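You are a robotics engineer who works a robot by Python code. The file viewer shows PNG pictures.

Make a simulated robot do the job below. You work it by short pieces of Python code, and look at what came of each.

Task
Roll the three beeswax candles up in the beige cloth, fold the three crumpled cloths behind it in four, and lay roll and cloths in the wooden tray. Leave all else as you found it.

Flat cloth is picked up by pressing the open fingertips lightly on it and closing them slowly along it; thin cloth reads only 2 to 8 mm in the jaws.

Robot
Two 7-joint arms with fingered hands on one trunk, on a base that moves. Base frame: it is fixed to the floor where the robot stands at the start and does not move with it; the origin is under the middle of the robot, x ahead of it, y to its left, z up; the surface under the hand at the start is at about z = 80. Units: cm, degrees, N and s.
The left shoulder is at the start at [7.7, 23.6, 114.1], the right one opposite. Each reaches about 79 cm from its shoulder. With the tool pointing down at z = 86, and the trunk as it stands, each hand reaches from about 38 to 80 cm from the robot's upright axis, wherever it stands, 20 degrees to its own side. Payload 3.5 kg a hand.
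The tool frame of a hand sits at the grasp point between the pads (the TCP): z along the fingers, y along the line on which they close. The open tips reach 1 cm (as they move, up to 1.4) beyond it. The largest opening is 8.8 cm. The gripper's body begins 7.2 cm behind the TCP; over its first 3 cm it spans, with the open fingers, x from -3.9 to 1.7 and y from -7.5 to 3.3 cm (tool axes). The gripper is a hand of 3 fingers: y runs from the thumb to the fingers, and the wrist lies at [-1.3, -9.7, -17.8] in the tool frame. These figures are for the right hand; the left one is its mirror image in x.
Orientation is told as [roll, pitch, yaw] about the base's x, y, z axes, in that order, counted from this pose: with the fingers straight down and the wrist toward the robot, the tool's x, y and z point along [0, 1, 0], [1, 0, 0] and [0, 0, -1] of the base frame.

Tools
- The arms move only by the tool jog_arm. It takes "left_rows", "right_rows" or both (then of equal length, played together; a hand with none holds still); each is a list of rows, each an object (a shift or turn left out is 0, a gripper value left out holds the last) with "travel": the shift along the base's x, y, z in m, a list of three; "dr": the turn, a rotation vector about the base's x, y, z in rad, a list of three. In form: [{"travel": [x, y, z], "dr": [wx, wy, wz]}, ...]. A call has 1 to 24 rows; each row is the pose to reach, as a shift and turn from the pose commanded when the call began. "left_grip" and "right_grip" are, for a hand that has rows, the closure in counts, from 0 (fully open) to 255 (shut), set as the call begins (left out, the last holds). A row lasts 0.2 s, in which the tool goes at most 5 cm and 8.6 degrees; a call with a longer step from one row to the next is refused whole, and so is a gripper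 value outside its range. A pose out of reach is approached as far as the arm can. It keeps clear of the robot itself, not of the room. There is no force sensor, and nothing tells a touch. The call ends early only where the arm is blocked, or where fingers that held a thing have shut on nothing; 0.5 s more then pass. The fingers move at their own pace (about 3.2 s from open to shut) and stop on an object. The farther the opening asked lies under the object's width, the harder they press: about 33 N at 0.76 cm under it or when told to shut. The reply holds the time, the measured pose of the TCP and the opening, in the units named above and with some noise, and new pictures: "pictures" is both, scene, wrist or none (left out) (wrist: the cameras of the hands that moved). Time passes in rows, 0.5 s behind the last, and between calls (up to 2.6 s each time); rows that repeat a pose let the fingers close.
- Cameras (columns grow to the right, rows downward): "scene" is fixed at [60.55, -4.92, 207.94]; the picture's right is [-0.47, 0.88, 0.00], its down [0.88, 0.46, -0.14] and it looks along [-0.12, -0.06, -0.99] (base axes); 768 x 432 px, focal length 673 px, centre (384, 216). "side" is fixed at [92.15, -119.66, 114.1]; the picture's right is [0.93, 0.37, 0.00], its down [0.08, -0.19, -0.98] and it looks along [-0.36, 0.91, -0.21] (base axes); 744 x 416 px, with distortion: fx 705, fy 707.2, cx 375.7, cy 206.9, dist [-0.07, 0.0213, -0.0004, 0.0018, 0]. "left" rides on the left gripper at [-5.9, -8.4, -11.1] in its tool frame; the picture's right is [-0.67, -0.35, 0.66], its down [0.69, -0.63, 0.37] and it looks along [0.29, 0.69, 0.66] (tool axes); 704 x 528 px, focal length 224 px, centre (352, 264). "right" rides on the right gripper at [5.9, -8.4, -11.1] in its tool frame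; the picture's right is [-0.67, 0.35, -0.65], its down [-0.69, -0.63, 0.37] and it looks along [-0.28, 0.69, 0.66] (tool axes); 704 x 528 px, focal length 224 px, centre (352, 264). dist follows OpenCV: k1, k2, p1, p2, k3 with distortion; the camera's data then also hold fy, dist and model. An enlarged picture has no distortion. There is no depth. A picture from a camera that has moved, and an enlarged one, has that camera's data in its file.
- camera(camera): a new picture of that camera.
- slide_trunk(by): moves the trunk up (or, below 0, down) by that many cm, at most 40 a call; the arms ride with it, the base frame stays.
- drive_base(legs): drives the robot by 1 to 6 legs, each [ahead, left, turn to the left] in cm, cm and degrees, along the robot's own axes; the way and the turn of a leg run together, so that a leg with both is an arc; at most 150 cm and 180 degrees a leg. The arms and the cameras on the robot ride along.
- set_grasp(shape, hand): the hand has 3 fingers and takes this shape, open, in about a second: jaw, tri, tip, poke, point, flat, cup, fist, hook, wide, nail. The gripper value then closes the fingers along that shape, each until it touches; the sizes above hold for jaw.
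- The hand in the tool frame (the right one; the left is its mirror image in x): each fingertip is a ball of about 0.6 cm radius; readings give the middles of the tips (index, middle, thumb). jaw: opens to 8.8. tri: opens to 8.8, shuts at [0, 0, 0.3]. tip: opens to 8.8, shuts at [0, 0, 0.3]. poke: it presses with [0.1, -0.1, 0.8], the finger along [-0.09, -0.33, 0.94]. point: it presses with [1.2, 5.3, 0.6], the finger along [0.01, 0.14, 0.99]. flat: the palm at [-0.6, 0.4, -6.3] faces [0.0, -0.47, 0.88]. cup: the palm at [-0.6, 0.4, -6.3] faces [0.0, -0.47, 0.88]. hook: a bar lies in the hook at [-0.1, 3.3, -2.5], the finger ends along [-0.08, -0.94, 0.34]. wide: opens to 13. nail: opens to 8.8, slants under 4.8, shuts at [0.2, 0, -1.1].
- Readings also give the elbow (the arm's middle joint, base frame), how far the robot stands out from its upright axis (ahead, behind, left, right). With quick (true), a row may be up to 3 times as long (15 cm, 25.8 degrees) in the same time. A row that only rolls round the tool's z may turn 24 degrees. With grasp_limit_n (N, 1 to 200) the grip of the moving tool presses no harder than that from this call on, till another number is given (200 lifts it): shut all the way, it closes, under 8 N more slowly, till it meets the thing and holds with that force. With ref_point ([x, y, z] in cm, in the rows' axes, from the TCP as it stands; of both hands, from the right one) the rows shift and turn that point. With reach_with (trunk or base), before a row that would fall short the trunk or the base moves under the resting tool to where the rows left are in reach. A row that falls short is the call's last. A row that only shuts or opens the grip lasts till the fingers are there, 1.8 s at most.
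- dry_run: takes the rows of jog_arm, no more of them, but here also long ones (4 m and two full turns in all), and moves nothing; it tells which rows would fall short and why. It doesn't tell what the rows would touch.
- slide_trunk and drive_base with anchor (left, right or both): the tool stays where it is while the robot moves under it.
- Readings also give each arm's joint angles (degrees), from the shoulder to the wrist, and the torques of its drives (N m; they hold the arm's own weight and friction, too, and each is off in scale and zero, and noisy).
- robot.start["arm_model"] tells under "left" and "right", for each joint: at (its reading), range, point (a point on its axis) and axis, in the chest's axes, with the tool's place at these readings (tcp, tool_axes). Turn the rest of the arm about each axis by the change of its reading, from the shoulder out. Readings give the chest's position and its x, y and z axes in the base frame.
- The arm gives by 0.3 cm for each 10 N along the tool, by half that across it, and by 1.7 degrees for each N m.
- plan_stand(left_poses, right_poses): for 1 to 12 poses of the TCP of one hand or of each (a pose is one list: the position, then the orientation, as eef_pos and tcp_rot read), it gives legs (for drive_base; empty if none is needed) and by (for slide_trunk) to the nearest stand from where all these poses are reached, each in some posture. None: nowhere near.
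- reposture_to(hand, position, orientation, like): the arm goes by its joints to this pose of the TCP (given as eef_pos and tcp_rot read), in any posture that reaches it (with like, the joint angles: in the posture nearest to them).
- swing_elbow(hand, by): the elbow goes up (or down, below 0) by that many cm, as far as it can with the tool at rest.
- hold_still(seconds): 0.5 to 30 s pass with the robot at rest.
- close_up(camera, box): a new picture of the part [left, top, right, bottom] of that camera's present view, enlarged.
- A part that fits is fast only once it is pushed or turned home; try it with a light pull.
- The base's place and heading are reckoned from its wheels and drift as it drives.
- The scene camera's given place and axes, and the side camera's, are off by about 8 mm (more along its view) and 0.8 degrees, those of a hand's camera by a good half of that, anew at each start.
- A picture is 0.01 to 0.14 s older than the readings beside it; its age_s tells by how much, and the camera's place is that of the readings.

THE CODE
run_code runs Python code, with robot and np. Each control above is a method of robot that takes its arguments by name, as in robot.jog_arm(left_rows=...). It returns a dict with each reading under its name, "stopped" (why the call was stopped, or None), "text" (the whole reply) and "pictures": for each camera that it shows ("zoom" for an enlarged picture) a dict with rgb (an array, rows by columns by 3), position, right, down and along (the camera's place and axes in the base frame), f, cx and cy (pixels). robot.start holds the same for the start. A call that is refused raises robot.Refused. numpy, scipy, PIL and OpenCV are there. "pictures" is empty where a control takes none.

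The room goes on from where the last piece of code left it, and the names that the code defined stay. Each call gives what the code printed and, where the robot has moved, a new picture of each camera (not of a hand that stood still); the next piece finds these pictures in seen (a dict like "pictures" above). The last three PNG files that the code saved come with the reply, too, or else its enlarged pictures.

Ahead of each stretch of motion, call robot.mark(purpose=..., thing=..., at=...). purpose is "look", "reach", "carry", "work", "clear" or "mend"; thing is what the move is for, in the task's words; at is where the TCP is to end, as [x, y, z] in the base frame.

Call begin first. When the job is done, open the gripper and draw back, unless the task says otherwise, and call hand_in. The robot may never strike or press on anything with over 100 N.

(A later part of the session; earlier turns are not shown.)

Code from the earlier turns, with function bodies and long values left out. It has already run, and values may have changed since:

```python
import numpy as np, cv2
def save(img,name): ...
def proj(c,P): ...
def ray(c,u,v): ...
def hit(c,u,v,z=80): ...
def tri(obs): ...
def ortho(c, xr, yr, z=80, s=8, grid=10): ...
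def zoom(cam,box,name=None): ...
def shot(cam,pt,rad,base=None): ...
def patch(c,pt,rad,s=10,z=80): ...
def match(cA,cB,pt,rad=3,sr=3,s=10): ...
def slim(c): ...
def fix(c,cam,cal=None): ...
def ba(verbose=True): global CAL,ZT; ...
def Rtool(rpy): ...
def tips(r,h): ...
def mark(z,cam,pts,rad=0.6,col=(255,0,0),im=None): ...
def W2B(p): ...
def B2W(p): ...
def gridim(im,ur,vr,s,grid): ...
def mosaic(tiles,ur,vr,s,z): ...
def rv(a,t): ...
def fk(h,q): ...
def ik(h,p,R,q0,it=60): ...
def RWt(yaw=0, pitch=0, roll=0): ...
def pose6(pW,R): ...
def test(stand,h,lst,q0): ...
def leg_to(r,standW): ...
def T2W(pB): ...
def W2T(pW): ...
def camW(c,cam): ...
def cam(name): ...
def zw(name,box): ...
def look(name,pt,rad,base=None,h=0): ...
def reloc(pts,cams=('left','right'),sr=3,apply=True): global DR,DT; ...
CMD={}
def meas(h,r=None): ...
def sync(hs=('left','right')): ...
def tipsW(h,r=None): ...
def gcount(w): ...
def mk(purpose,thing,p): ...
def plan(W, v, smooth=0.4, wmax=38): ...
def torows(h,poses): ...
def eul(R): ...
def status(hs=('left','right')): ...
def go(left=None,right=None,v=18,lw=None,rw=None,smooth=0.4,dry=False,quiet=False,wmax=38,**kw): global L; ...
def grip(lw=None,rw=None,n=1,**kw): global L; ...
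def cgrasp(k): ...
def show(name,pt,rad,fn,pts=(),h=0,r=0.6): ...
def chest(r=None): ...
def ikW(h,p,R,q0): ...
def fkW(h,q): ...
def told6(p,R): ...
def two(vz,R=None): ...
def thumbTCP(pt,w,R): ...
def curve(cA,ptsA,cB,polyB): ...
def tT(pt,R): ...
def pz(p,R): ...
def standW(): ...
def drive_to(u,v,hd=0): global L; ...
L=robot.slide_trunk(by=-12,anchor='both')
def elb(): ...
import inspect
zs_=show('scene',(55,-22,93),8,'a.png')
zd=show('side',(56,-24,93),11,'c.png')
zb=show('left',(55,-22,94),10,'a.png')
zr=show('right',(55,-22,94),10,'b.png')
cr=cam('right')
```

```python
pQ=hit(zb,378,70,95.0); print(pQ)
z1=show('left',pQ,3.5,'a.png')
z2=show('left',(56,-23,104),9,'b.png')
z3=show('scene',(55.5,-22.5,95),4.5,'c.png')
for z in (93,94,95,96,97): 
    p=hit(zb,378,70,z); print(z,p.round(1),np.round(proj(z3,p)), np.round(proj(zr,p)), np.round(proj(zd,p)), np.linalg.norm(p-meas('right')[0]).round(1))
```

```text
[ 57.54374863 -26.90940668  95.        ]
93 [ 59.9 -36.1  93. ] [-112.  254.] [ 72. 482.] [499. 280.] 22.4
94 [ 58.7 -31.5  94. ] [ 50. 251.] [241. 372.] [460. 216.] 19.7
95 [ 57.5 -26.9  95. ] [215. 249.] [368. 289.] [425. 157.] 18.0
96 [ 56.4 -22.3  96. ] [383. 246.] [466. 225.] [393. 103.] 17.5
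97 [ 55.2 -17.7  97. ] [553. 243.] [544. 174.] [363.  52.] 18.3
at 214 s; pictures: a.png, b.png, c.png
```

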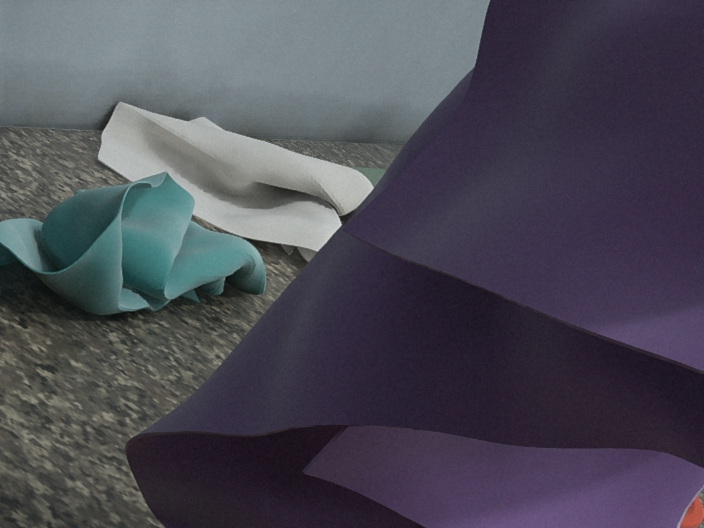

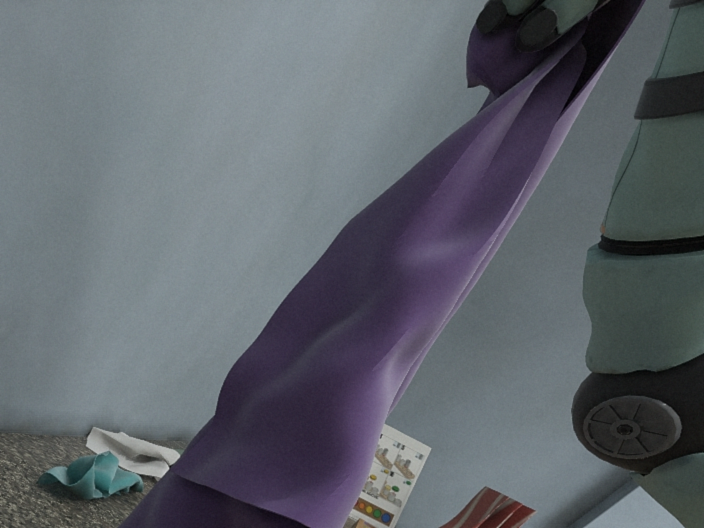

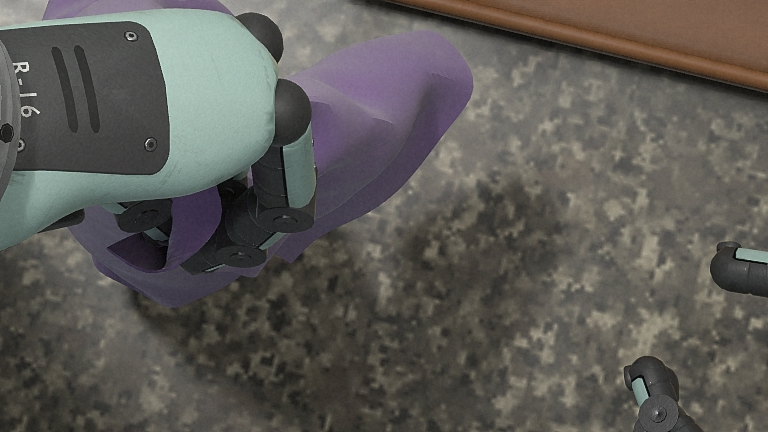

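```python
print(L["right joints allow a turn about the tool's z of"],L["left joints allow a turn about the tool's z of"])
print(tri([(z1,341,231),(z3,291,264)]))
# flute tip
print(tri([(zb,524,137),(z3,465,45)]))
print(tri([(zb,524,137),(zr,430,103)]))
zd2=show('side',(57,-25,104),10,'a.png')
print('kink',tri([(z2,352,220),(zr,550,313)]))
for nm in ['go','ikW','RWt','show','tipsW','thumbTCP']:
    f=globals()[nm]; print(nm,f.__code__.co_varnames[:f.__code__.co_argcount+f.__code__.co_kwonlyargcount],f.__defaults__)
print(tipsW('left'))
for j in robot.start['arm_model']['right']['joints'] if 'joints' in robot.start['arm_model']['right'] else []: print(j['range'])
print(robot.start['arm_model']['right'].keys())
```

```text
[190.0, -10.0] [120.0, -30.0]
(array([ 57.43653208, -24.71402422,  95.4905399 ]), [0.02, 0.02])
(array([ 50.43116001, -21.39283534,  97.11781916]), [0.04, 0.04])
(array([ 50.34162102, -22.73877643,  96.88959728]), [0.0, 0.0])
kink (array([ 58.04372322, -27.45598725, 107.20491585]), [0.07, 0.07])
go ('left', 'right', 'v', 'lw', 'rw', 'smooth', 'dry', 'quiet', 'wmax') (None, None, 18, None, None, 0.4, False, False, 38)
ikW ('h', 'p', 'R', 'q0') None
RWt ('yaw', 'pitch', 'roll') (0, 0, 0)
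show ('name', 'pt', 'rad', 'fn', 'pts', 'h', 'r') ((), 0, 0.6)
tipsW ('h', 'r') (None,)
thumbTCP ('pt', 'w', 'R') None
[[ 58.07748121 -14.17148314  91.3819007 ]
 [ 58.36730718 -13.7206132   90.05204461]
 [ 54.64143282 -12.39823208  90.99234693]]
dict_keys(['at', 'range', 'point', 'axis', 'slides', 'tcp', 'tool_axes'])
at 214 s; pictures: a.png
```

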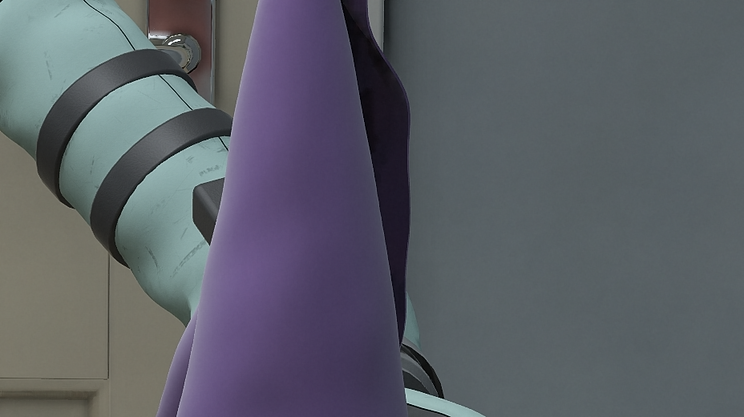

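```python
polyS=[(291,264),(310,243),(340,228),(375,207),(402,184),(440,137),(470,92),(472,70),(462,45)]
try:
    print(np.round(curve(z1,[(341,231),(400,256),(460,279),(520,303),(600,336),(700,372)],z3,polyS),2))
except Exception as e: print('E',e)
# free edge with side cam
polyD=[(372,20),(383,52),(402,80),(410,110),(410,200),(407,290),(403,345)]
try:
    print(np.round(curve(z2,[(450,138),(400,178),(352,220),(310,270),(275,312),(235,365),(220,390)],zd2,polyD),2))
except Exception as e: print('E',e)
qL=np.array(L['left_joint angles'],float)
print(np.array(robot.start['arm_model']['left']['range']))
for yaw in (-45,-60,-75,-90):
  for roll in (-45,-60,-75,-90):
    q,err,pts=ikW('left',np.array([58,-24,96.5]),RWt(yaw,0,roll),qL)
    print(yaw,roll,np.round(q),np.round(err,2),'elb',pts[3].round(0),'wr',pts[5].round(0))
```

```text
(341, 231) [ 57.4  -24.68  95.5 ] [0.0, 0.0]
(400, 256) [ 56.13 -23.56  95.92] [0.0, 0.0]
(460, 279) [ 55.02 -22.51  96.34] [0.0, 0.0]
(520, 303) [ 54.09 -21.95  96.62] [0.01, 0.01]
(600, 336) [ 53.01 -21.44  96.91] [0.0, 0.0]
(700, 372) [ 51.88 -21.02  97.26] [0.01, 0.01]
E unsupported operand type(s) for *: 'NoneType' and 'float'
(450, 138) [ 56.68 -26.15 109.57] [0.19, 0.19]
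(400, 178) [ 57.23 -26.7  108.52] [0.0, 0.0]
(352, 220) [ 57.95 -27.35 107.13] [0.0, 0.0]
(310, 270) [ 58.03 -26.79 105.02] [0.01, 0.01]
(275, 312) [ 58.02 -26.1  103.14] [0.01, 0.01]
(235, 365) [ 57.95 -25.49 100.71] [0.0, 0.0]
(220, 390) [ 57.82 -25.03  99.71] [0.16, 0.16]
E unsupported operand type(s) for *: 'NoneType' and 'float'
[[ -66.  170.]
 [ -23.  147.]
 [-147.  147.]
 [   2.  144.]
 [-164.  164.]
 [-164.  164.]
 [-172.  172.]]
-45 -45 [ 144.   44. -133.   77.   11.   55.  131.] 0.0 elb [ 38.   6. 118.] wr [ 61.  -8. 108.]
-45 -60 [ 135.   45. -128.   74.   15.   63.  129.] 0.0 elb [ 39.   8. 115.] wr [ 62.  -6. 104.]
-45 -75 [ 127.   45. -123.   71.   20.   70.  128.] 0.0 elb [ 41.   9. 111.] wr [ 64.  -5. 100.]
-45 -90 [ 120.   45. -119.   69.   25.   77.  127.] 0.01 elb [ 41.   9. 107.] wr [64. -5. 95.]
-60 -45 [ 137.   37. -129.   61.   -1.   78.  121.] 0.0 elb [ 40.   4. 115.] wr [ 65.  -9. 108.]
-60 -60 [ 129.   36. -125.   53.    0.   90.  121.] 0.01 elb [ 41.   4. 111.] wr [ 67.  -8. 104.]
-60 -75 [ 122.   34. -122.   47.    3.   99.  123.] 0.01 elb [ 42.   3. 107.] wr [ 68.  -7. 100.]
-60 -90 [ 116.   32. -118.   44.    7.  105.  126.] 0.02 elb [ 43.   3. 104.] wr [69. -7. 95.]
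-75 -45 [ 129.   27. -126.   36.  -17.  108.  106.] 0.01 elb [ 42.  -1. 110.] wr [ 68. -11. 108.]
-75 -60 [ 118.   17. -124.   11.  -24.  134.  102.] 0.38 elb [ 42.  -4. 103.] wr [ 71. -10. 104.]
-75 -75 [ 114.   17. -118.   11.  -23.  138.  108.] 1.32 elb [ 43.  -4. 100.] wr [ 71.  -9. 100.]
-75 -90 [ 108.   17. -104.   13.  -28.  139.  118.] 1.7 elb [42. -4. 98.] wr [71. -9. 95.]
-90 -45 [ 123.   15. -122.   11.  -40.  139.   83.] 1.7 elb [ 42.  -6. 105.] wr [ 69. -13. 108.]
-90 -60 [117.  19. -92.  17. -59. 138.  97.] 3.85 elb [ 42.  -8. 102.] wr [ 70. -13. 105.]
-90 -75 [111.  19. -81.  18. -63. 142. 107.] 4.89 elb [ 42.  -7. 101.] wr [ 70. -12. 101.]
-90 -90 [106.  18. -73.  18. -62. 145. 118.] 5.31 elb [42. -7. 98.] wr [ 70. -11.  97.]
at 214 s; pictures: none, as the robot has not moved
```

```python
for p in [(56.5,-26.5,113),(52,-22,113),(50,-18,113),(48,-20,113)]:
  for yaw in (126,136,146,156):
    r=go(right=[(np.array(p,float),RWt(yaw,0,-18))],dry=True,quiet=True)
    print(p,yaw,'OK' if 'every row' in r['text'] else r['text'][:150].replace('\n',' '))
```

```text
4 rows; every row is in reach
right fingertips at the last pose, as now bent (base frame): [[61.2, -12.5, 112.5], [62.4, -11.9, 112.9], [62.2, -13.0, 112.6]]
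(56.5, -26.5, 113) 126 OK
5 rows; right hand would fall short: row 3, 4, 5 (row 3: joint 5 at its end (1 is at the shoulder); short by 0.0 cm and 3.0 degrees; another posture of the arm reaches the last pose; with reach_with the robot looks for a place from which the rows are in reach)
right fingertips at the last pose, as now bent (base frame): [[61.2, -12.6, 112.5], [62.3, -11.8, 112.9], [62.2, -12.9, 112.6]]
(56.5, -26.5, 113) 136 right hand would fall short: row 3, 4, 5 (row 3: joint 5 at its end (1 is at the shoulder); short by 0.0 cm and 3.0 degrees; another posture of the ar
6 rows; right hand would fall short: row 3, 4, 5, 6 (row 3: joint 5 at its end (1 is at the shoulder); short by 0.0 cm and 5.0 degrees; another posture of the arm reaches the last pose; with reach_with the robot looks for a place from which the rows are in reach)
right fingertips at the last pose, as now bent (base frame): [[61.2, -12.7, 112.5], [62.1, -11.7, 112.9], [62.2, -12.8, 112.6]]
(56.5, -26.5, 113) 146 right hand would fall short: row 3, 4, 5, 6 (row 3: joint 5 at its end (1 is at the shoulder); short by 0.0 cm and 5.0 degrees; another posture of the
8 rows; right hand would fall short: row 3, 4, 5, 6, 7, 8 (row 3: joint 5 at its end (1 is at the shoulder); short by 0.0 cm and 3.0 degrees; no clear posture reaches the last pose from here; it does with the base 10.0 cm ahead and 0.0 to the left; it does with the tool turned by [-5.0, -28.0, -9.0] degrees about the base axes; with reach_with the robot looks for a place from which the rows are in reach)
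right fingertips at the last pose, as now bent (base frame): [[61.2, -12.7, 112.5], [61.9, -11.6, 112.9], [62.2, -12.6, 112.6]]
(56.5, -26.5, 113) 156 right hand would fall short: row 3, 4, 5, 6, 7, 8 (row 3: joint 5 at its end (1 is at the shoulder); short by 0.0 cm and 3.0 degrees; no clear posture
4 rows; every row is in reach
right fingertips at the last pose, as now bent (base frame): [[55.8, -9.2, 112.5], [57.0, -8.6, 112.9], [56.8, -9.6, 112.6]]
(52, -22, 113) 126 OK
5 rows; right hand would fall short: row 4, 5 (row 4: joint 5 at its end (1 is at the shoulder); short by 1.3 cm and 4.0 degrees; another posture of the arm reaches the last pose; with reach_with the robot looks for a place from which the rows are in reach)
right fingertips at the last pose, as now bent (base frame): [[55.8, -9.3, 112.5], [56.8, -8.5, 112.9], [56.8, -9.5, 112.6]]
(52, -22, 113) 136 right hand would fall short: row 4, 5 (row 4: joint 5 at its end (1 is at the shoulder); short by 1.3 cm and 4.0 degrees; another posture of the arm r
6 rows; right hand would fall short: row 3, 4, 5, 6 (row 3: joint 5 at its end (1 is at the shoulder); short by 0.5 cm and 2.0 degrees; another posture of the arm reaches the last pose; with reach_with the robot looks for a place from which the rows are in reach)
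right fingertips at the last pose, as now bent (base frame): [[55.8, -9.3, 112.5], [56.7, -8.4, 112.9], [56.8, -9.4, 112.6]]
(52, -22, 113) 146 right hand would fall short: row 3, 4, 5, 6 (row 3: joint 5 at its end (1 is at the shoulder); short by 0.5 cm and 2.0 degrees; another posture of the
8 rows; right hand would fall short: row 4, 5, 6, 7, 8 (row 4: joint 5 at its end (1 is at the shoulder); short by 1.0 cm and 7.0 degrees; another posture of the arm reaches the last pose; with reach_with the robot looks for a place from which the rows are in reach)
right fingertips at the last pose, as now bent (base frame): [[55.7, -9.4, 112.5], [56.5, -8.3, 112.9], [56.8, -9.3, 112.6]]
(52, -22, 113) 156 right hand would fall short: row 4, 5, 6, 7, 8 (row 4: joint 5 at its end (1 is at the shoulder); short by 1.0 cm and 7.0 degrees; another posture of 
5 rows; every row is in reach
right fingertips at the last pose, as now bent (base frame): [[52.9, -5.8, 112.5], [54.1, -5.2, 112.9], [53.9, -6.2, 112.6]]
(50, -18, 113) 126 OK
5 rows; every row is in reach
right fingertips at the last pose, as now bent (base frame): [[52.9, -5.9, 112.5], [54.0, -5.0, 112.9], [53.9, -6.1, 112.6]]
(50, -18, 113) 136 OK
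6 rows; right hand would fall short: row 4, 5, 6 (row 4: joint 5 at its end (1 is at the shoulder); short by 1.9 cm and 5.0 degrees; another posture of the arm reaches the last pose; with reach_with the robot looks for a place from which the rows are in reach)
right fingertips at the last pose, as now bent (base frame): [[52.9, -5.9, 112.5], [53.8, -4.9, 112.9], [53.9, -6.0, 112.6]]
(50, -18, 113) 146 right hand would fall short: row 4, 5, 6 (row 4: joint 5 at its end (1 is at the shoulder); short by 1.9 cm and 5.0 degrees; another posture of the ar
8 rows; right hand would fall short: row 4, 5, 6, 7, 8 (row 4: joint 5 at its end (1 is at the shoulder); short by 1.6 cm and 6.0 degrees; another posture of the arm reaches the last pose; with reach_with the robot looks for a place from which the rows are in reach)
right fingertips at the last pose, as now bent (base frame): [[52.9, -6.0, 112.5], [53.6, -4.9, 112.9], [53.9, -5.9, 112.6]]
(50, -18, 113) 156 right hand would fall short: row 4, 5, 6, 7, 8 (row 4: joint 5 at its end (1 is at the shoulder); short by 1.6 cm and 6.0 degrees; another posture of 
5 rows; every row is in reach
right fingertips at the last pose, as now bent (base frame): [[51.5, -8.2, 112.5], [52.6, -7.6, 112.9], [52.4, -8.6, 112.6]]
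(48, -20, 113) 126 OK
5 rows; every row is in reach
right fingertips at the last pose, as now bent (base frame): [[51.4, -8.3, 112.5], [52.5, -7.5, 112.9], [52.4, -8.5, 112.6]]
(48, -20, 113) 136 OK
6 rows; right hand would fall short: row 4, 5, 6 (row 4: joint 5 at its end (1 is at the shoulder); short by 2.7 cm and 8.0 degrees; another posture of the arm reaches the last pose; with reach_with the robot looks for a place from which the rows are in reach)
right fingertips at the last pose, as now bent (base frame): [[51.4, -8.3, 112.5], [52.3, -7.4, 112.9], [52.4, -8.4, 112.6]]
(48, -20, 113) 146 right hand would fall short: row 4, 5, 6 (row 4: joint 5 at its end (1 is at the shoulder); short by 2.7 cm and 8.0 degrees; another posture of the ar
8 rows; right hand would fall short: row 4, 5, 6, 7, 8 (row 4: joint 5 at its end (1 is at the shoulder); short by 1.7 cm and 7.0 degrees; another posture of the arm reaches the last pose; with reach_with the robot looks for a place from which the rows are in reach)
right fingertips at the last pose, as now bent (base frame): [[51.4, -8.4, 112.5], [52.1, -7.3, 112.9], [52.4, -8.3, 112.6]]
(48, -20, 113) 156 right hand would fall short: row 4, 5, 6, 7, 8 (row 4: joint 5 at its end (1 is at the shoulder); short by 1.7 cm and 7.0 degrees; another posture of
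at 214 s; pictures: scene, side
```

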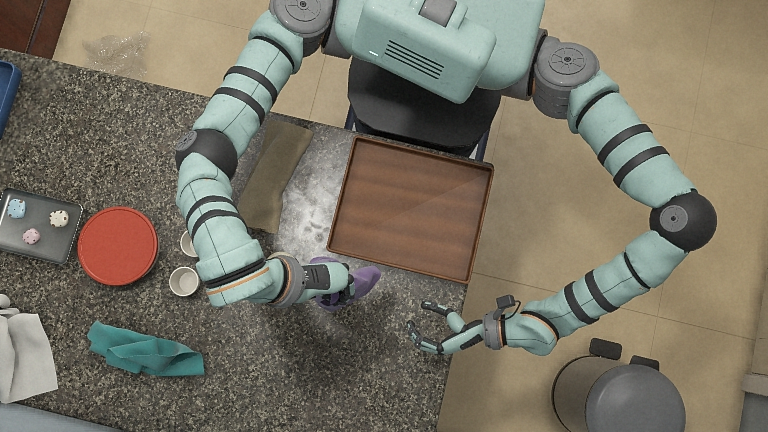

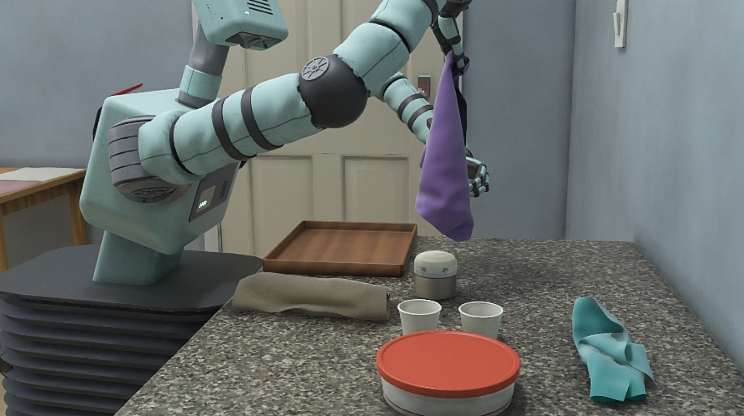

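```python
RL=RWt(-62,0,-65)
wp=[(np.array([60.5,-18.5,95.5]),RWt(-45,0,-67)),(np.array([60.3,-24.0,97.7]),RL),(np.array([58.4,-24.7,97.7]),RL)]
r=go(left=wp,v=[14,10,5],lw=3.2,dry=True,quiet=True)
if 'every row' in r['text']:
    mk('reach','purple cloth, second corner',wp[-1][0])
    go(left=wp,v=[14,10,5],lw=3.2)
    status(); print(tipsW('left').round(1))
    za=show('left',(57.3,-24.7,96.5),4.5,'a.png'); zs_=show('scene',(57,-24.5,96),5,'b.png'); zd=show('side',(57.5,-24.7,97),6,'c.png')
```

```text
11 rows; every row is in reach
left fingertips at the last pose, as now bent (base frame): [[63.9, -12.3, 98.0], [64.4, -11.9, 96.8], [61.5, -9.1, 97.6]]
t 216.8 11 rows
left at [ 58.41 -24.63  97.66] rpy [-65.   -0.1 -61.7] err [ 0.01  0.07 -0.04] 0.3 w 3.25 q [126, 34, -121, 46, -4, 97, 123]
left at [ 58.41 -24.63  97.66] rpy [-65.   -0.1 -61.7] err [ 0.01  0.07 -0.04] 0.3 w 3.25 q [126, 34, -121, 46, -4, 97, 123]
right at [ 56.51 -26.66 112.99] rpy [-18.   0. 116.] err [ 0.01 -0.16 -0.01] 0.0 w 0.0 q [119, 41, -33, 62, 156, -130, -12]
[[ 59.  -26.8  98. ]
 [ 59.5 -26.5  96.7]
 [ 57.2 -22.8  97.6]]
at 217 s; pictures: scene, left, side, a.png, b.png, c.png
```

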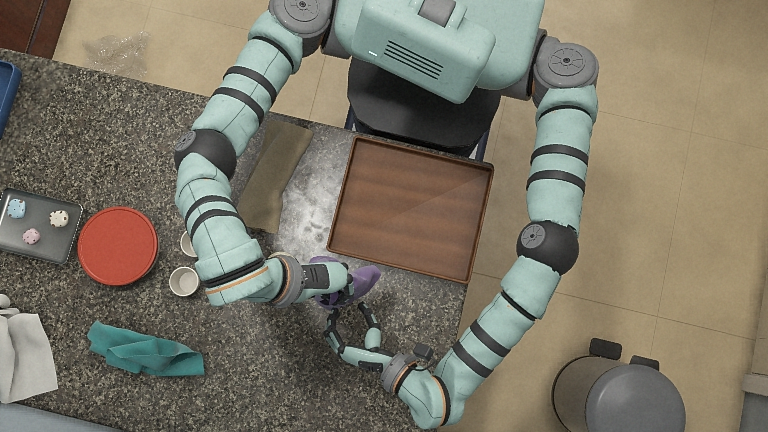

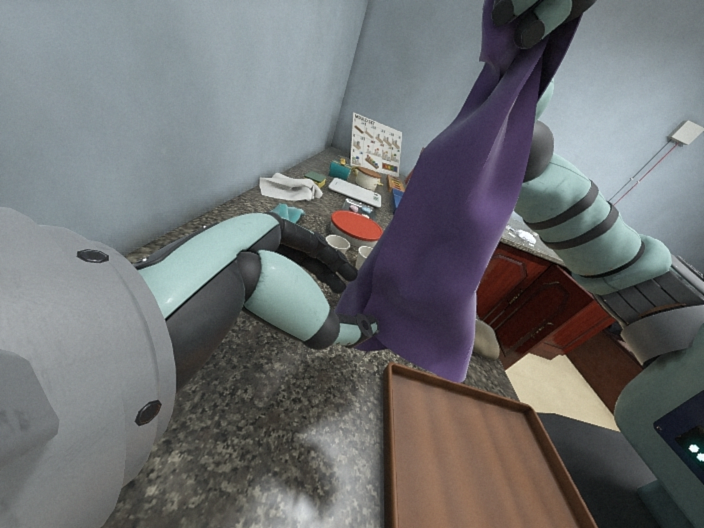

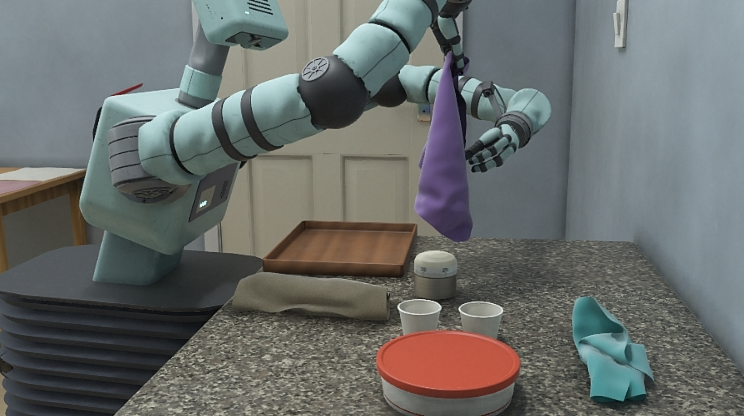

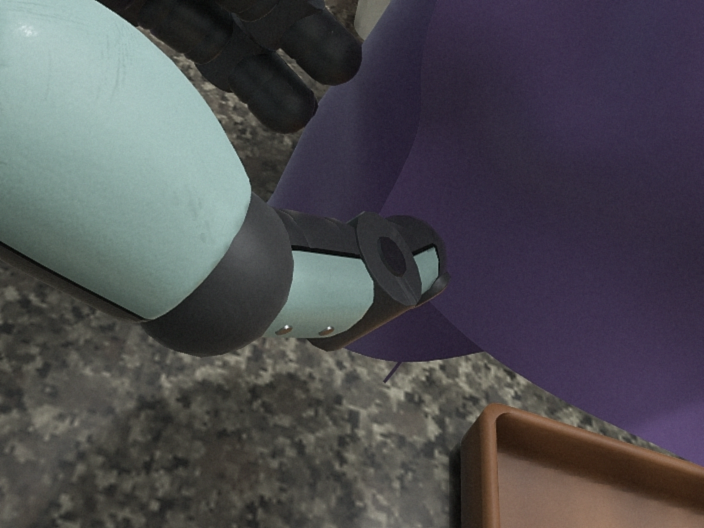

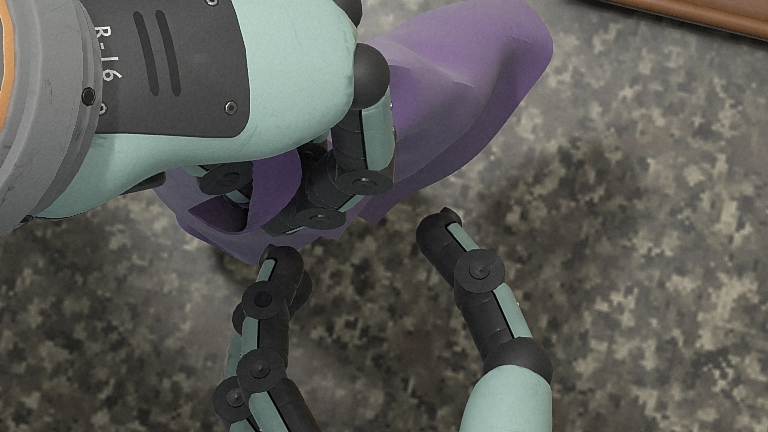

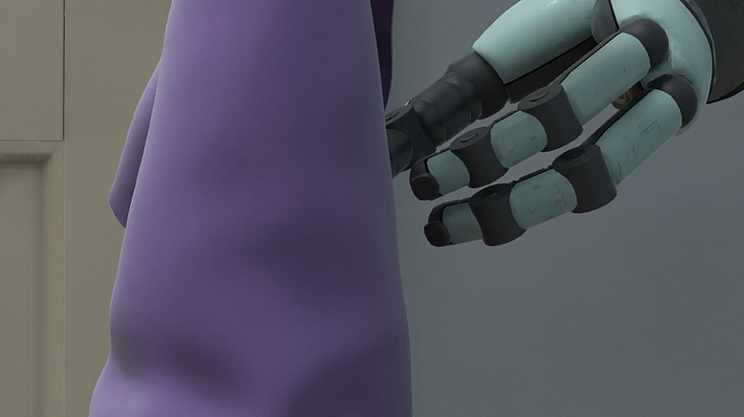

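```python
mk('reach','purple cloth, second corner',(54.9,-22.6,97.7))
go(left=[(np.array([56.3,-24.0,97.7]),RL),(np.array([54.9,-22.6,97.7]),RL)],v=4)
print(tipsW('left').round(1))
za=show('left',(56.5,-24,96.8),4.5,'a.png'); zs_=show('scene',(56.5,-24,96),5,'b.png'); zd=show('side',(57,-24.7,97),6,'c.png')
```

```text
t 219.1 8 rows
left at [ 54.9  -22.54  97.73] rpy [-65.   -0.1 -61.7] err [-0.    0.06  0.03] 0.3 w 3.25 q [130, 44, -121, 65, -1, 87, 123]
[[ 55.5 -24.7  98.1]
 [ 56.  -24.4  96.8]
 [ 53.6 -20.7  97.7]]
at 219 s; pictures: scene, left, side, a.png, b.png, c.png
```

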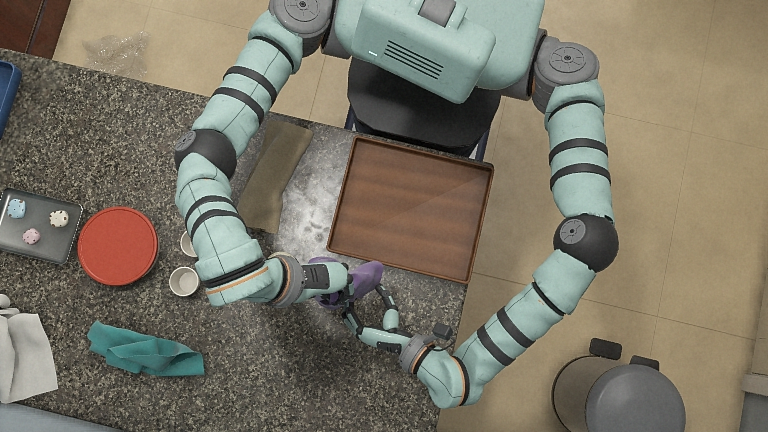

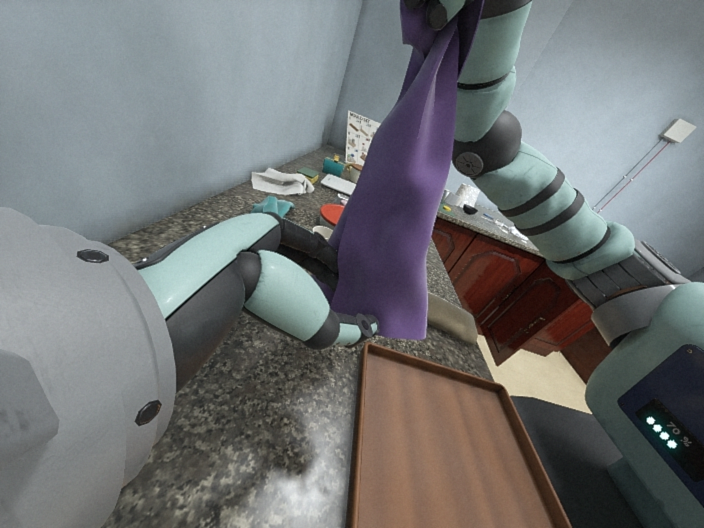

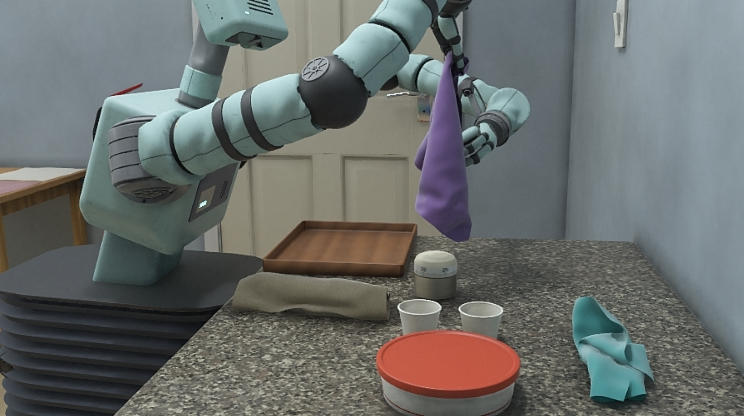

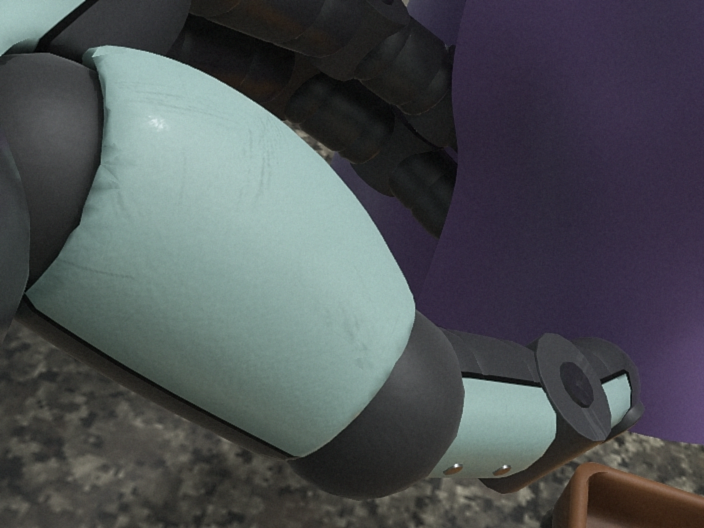

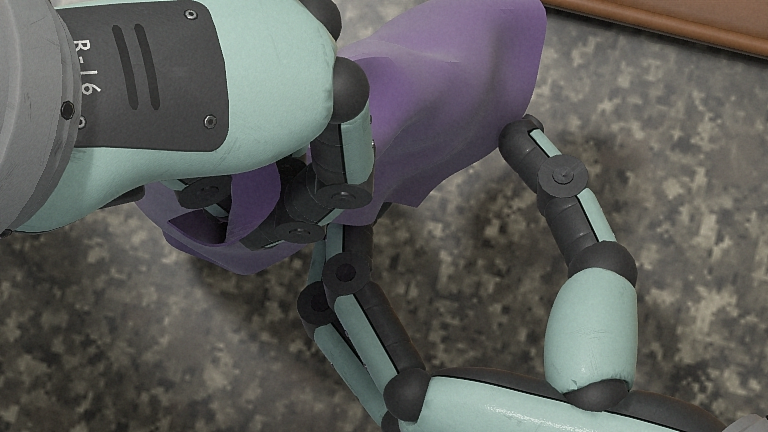

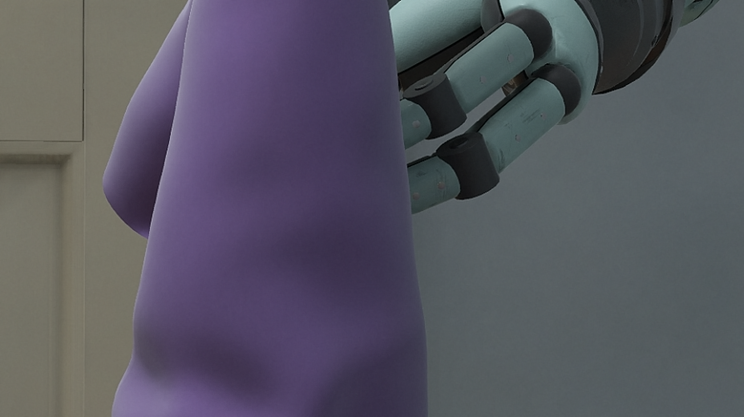

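```python
mk('reach','purple cloth, second corner',(54.4,-22.8,97.6))
go(left=[(np.array([54.4,-22.8,97.6]),RL)],v=[('t',1.6)],lw=0,grasp_limit_n=15)
za=show('left',(55,-23,97),4.5,'a.png'); zs_=show('scene',(55,-23,96),5,'b.png')
```

```text
t 223.4 10 rows
left at [ 54.45 -22.75  97.59] rpy [-65.   -0.1 -61.7] err [ 0.05  0.05 -0.01] 0.3 w 0.0 q [130, 44, -121, 67, 0, 86, 124]
at 224 s; pictures: scene, left, side, a.png, b.png
```

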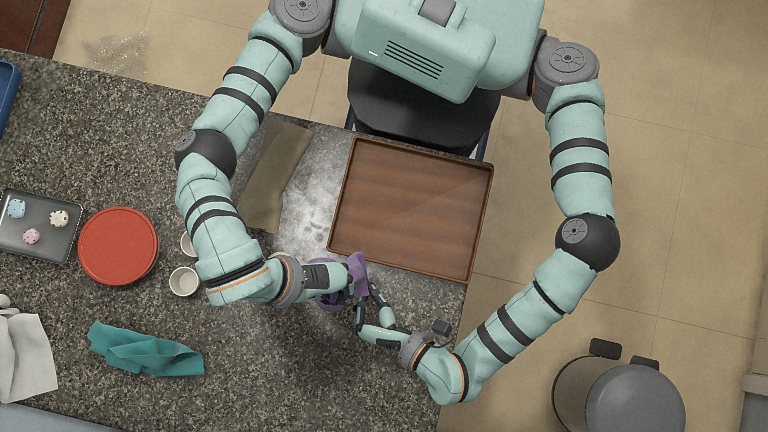

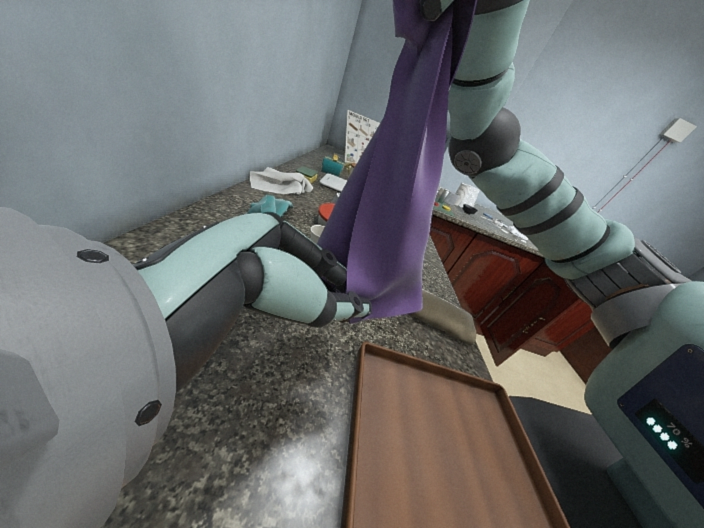

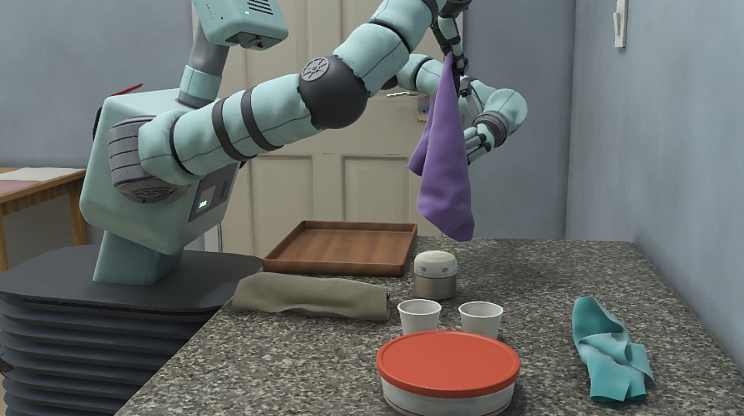

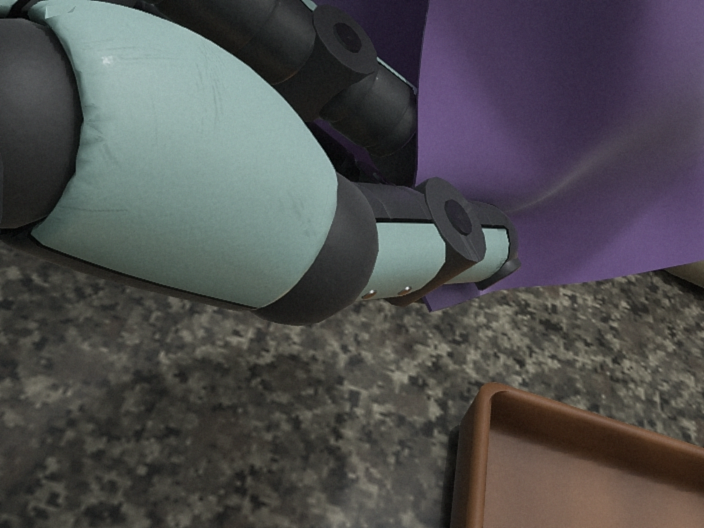

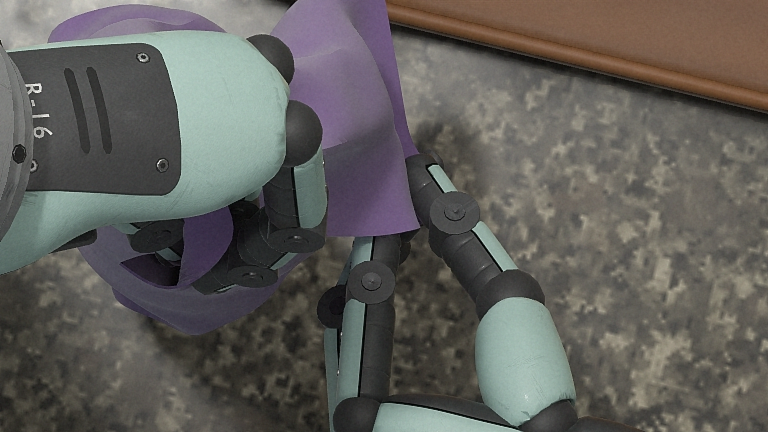

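```python
from scipy.spatial.transform import Rotation as Rot, Slerp
def lerp(a,b,s): return np.array(a,float)*(1-s)+np.array(b,float)*s
def unit(a): a=np.array(a,float); return a/np.linalg.norm(a)
pr0=CMD['right'][0].copy(); pl0=CMD['left'][0].copy()
pr1=np.array([56.5,-28.0,111.5]); d0=unit(pl0-pr0); d1=np.array([0,1,0.])
lw_=[];rw_=[]
for s in (0.2,0.4,0.6,0.8,1.0):
    ang=np.arccos(d0@d1); d=(np.sin((1-s)*ang)*d0+np.sin(s*ang)*d1)/np.sin(ang)
    pr=lerp(pr0,pr1,s); ln=15.7+0.4*s
    rw_.append((pr,RWt(*lerp((116,0,-18),(8,-10,25),s))))
    lw_.append((pr+ln*d,RWt(*lerp((-62,0,-65),(-5,-10,-25),s))))
r=go(left=lw_,right=rw_,v=14,dry=True,quiet=True)
if 'every row' in r['text']:
    mk('work','purple cloth: spread it by two corners',lw_[-1][0])
    go(left=lw_,right=rw_,v=14); elb()
    za=show('left',(56.5,-20,104),12,'a.png'); zb=show('right',(56.5,-20,104),12,'b.png'); zs_=show('scene',(56.5,-20,108),10,'c.png')
```

```text
17 rows; left hand would fall short: row 13, 14, 15, 16, 17 (row 13: joint 1, 7 at its end (1 is at the shoulder); short by 1.4 cm and 5.0 degrees; another posture of the arm reaches the last pose; with reach_with the robot looks for a place from which the rows are in reach)
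left fingertips at the last pose, as now bent (base frame): [[58.4, 0.9, 111.5], [57.7, 2.2, 110.9], [57.5, 1.2, 111.1]]
right fingertips at the last pose, as now bent (base frame): [[62.3, -13.8, 111.2], [62.3, -15.0, 110.6], [61.4, -14.3, 111.0]]
at 224 s; pictures: scene, side
```

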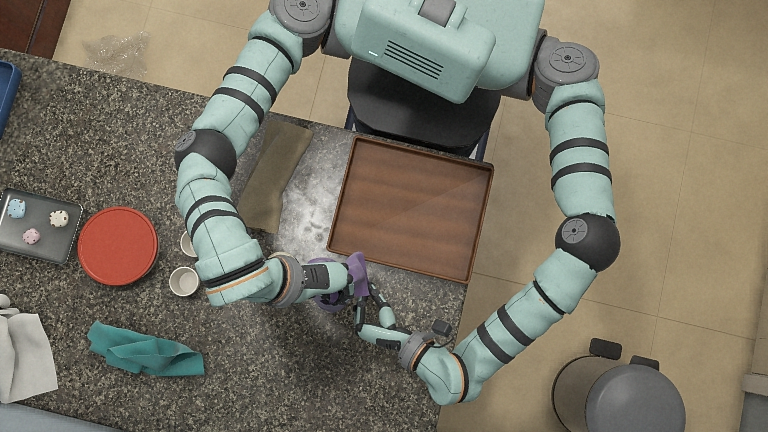

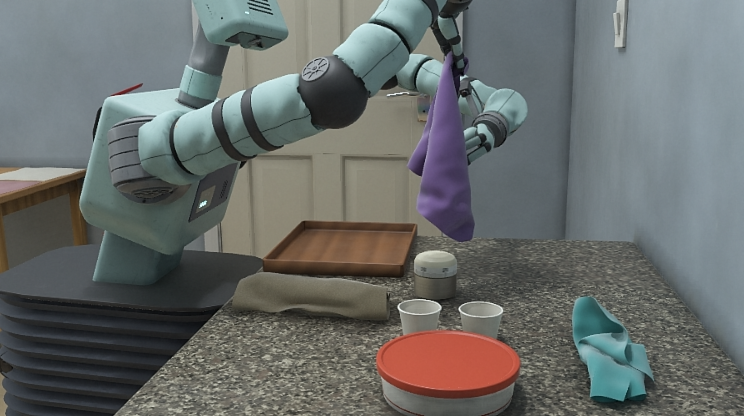

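```python
def ok(r): return 'every row' in r['text']
import io,contextlib
def dry(**k):
    with contextlib.redirect_stdout(io.StringIO()):
        r=go(dry=True,**k)
    t=r['text'].split('\n')[0]
    return 'OK' if ok(r) else t[:170]
qL=np.array(L['left_joint angles'],float)
for e in [(-5,-10,-25),(-20,-10,-40),(-20,-20,-45),(-10,-30,-45),(0,-30,-40),(-30,-10,-35),(0,-45,-30),(0,-30,-55)]:
    out=[]
    for p in [(56.5,-12,110),(70,-12,95),(55,-12,81.5)]:
        q,err,pts=ikW('left',np.array(p,float),RWt(*e),qL); out.append((np.round(q).astype(int).tolist(),round(float(err),1)))
    print(e,dry(left=[(np.array([56.5,-12,110.]),RWt(*e))])[:90]); print('   ',out)
```

```text
(-5, -10, -25) left hand would fall short: row 9, 10, 11, 12 (row 9: joint 1, 7 at its end (1 is at the s
    [([168, 54, -145, 112, 1, 18, 170], 17.1), ([153, 46, -145, 86, 4, 8, 170], 4.3), ([133, 67, -128, 126, 26, -40, 151], 0.0)]
(-20, -10, -40) OK
    [([168, 72, -139, 100, -14, 33, 170], 1.7), ([136, 55, -131, 73, 12, 35, 136], 0.0), ([109, 77, -106, 115, 26, -3, 115], 0.0)]
(-20, -20, -45) OK
    [([168, 77, -140, 106, 10, 23, 146], 0.0), ([126, 62, -118, 77, 21, 30, 119], 0.0), ([79, 77, -75, 115, 35, -1, 91], 0.0)]
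(-10, -30, -45) OK
    [([164, 84, -132, 118, 23, -3, 141], 0.0), ([107, 69, -90, 90, 34, 3, 104], 0.0), ([50, 68, -44, 121, 15, -19, 102], 0.0)]
(0, -30, -40) OK
    [([168, 82, -130, 124, 47, -27, 132], 0.0), ([110, 70, -90, 100, 23, -23, 129], 0.0), ([66, 73, -65, 130, 0, -47, 138], 0.0)]
(-30, -10, -35) OK
    [([168, 69, -140, 93, -10, 44, 154], 0.0), ([134, 52, -130, 64, 4, 48, 130], 0.0), ([120, 73, -119, 110, 18, 8, 114], 0.0)]
(0, -45, -30) OK
    [([168, 79, -131, 131, 30, -48, 149], 0.0), ([100, 68, -80, 106, 8, -43, 133], 0.0), ([66, 68, -71, 132, -12, -67, 139], 0.0)]
(0, -30, -55) OK
    [([142, 90, -106, 123, 31, -17, 141], 0.0), ([87, 66, -63, 94, 39, -8, 99], 0.0), ([37, 57, -31, 122, 16, -21, 97], 0.0)]
at 224 s; pictures: scene, side
```

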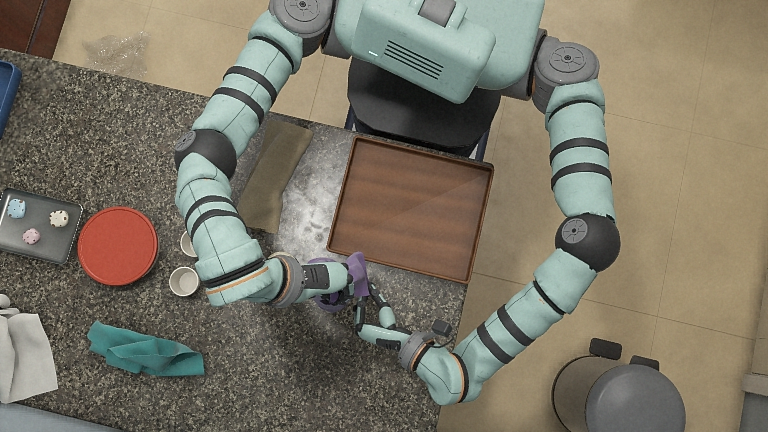

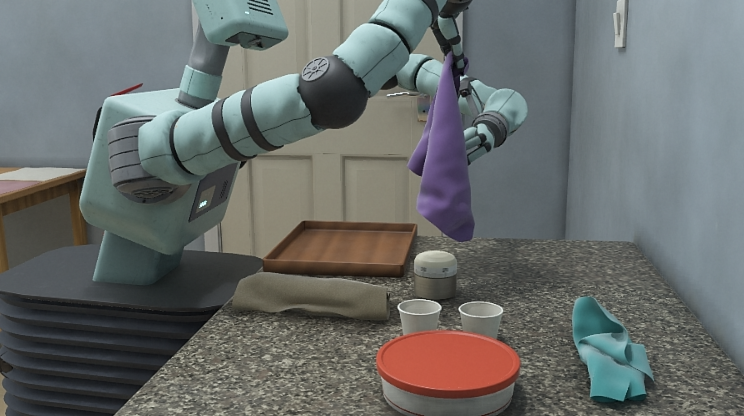

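```python
pr1=np.array([56.5,-28.0,110.5])
lw_=[];rw_=[]
for s in (0.2,0.4,0.6,0.8,1.0):
    ang=np.arccos(d0@d1); d=(np.sin((1-s)*ang)*d0+np.sin(s*ang)*d1)/np.sin(ang)
    pr=lerp(pr0,pr1,s); ln=15.7+0.4*s
    rw_.append((pr,RWt(*lerp((116,0,-18),(12,-18,0),s))))
    lw_.append((pr+ln*d,RWt(*lerp((-62,0,-65),(-12,-20,-47),s))))
d_=dry(left=lw_,right=rw_,v=14); print(d_)
if d_=='OK':
    mk('work','purple cloth: spread it by two corners',lw_[-1][0])
    go(left=lw_,right=rw_,v=14); elb()
    za=show('left',(56.5,-20,104),9,'a.png'); zb=show('right',(56.5,-20,104),9,'b.png'); zs_=show('scene',(56.5,-20,108),9,'c.png')
```

```text
OK
t 227.4 16 rows
left at [ 56.53 -11.83 110.44] rpy [-46.8 -19.9 -12. ] err [ 0.03  0.07 -0.06] 0.2 w 0.0 q [171, 79, -139, 111, -6, 12, 172]
right at [ 56.49 -28.01 110.47] rpy [ -0.1 -18.1  11.8] err [-0.01 -0.01 -0.03] 0.3 w 0.0 q [124, 60, -57, 107, 103, -107, 98]
elbows [ 23.  21. 122.] [ 37. -58. 113.]
at 228 s; pictures: scene, right, left, side, a.png, b.png, c.png
```

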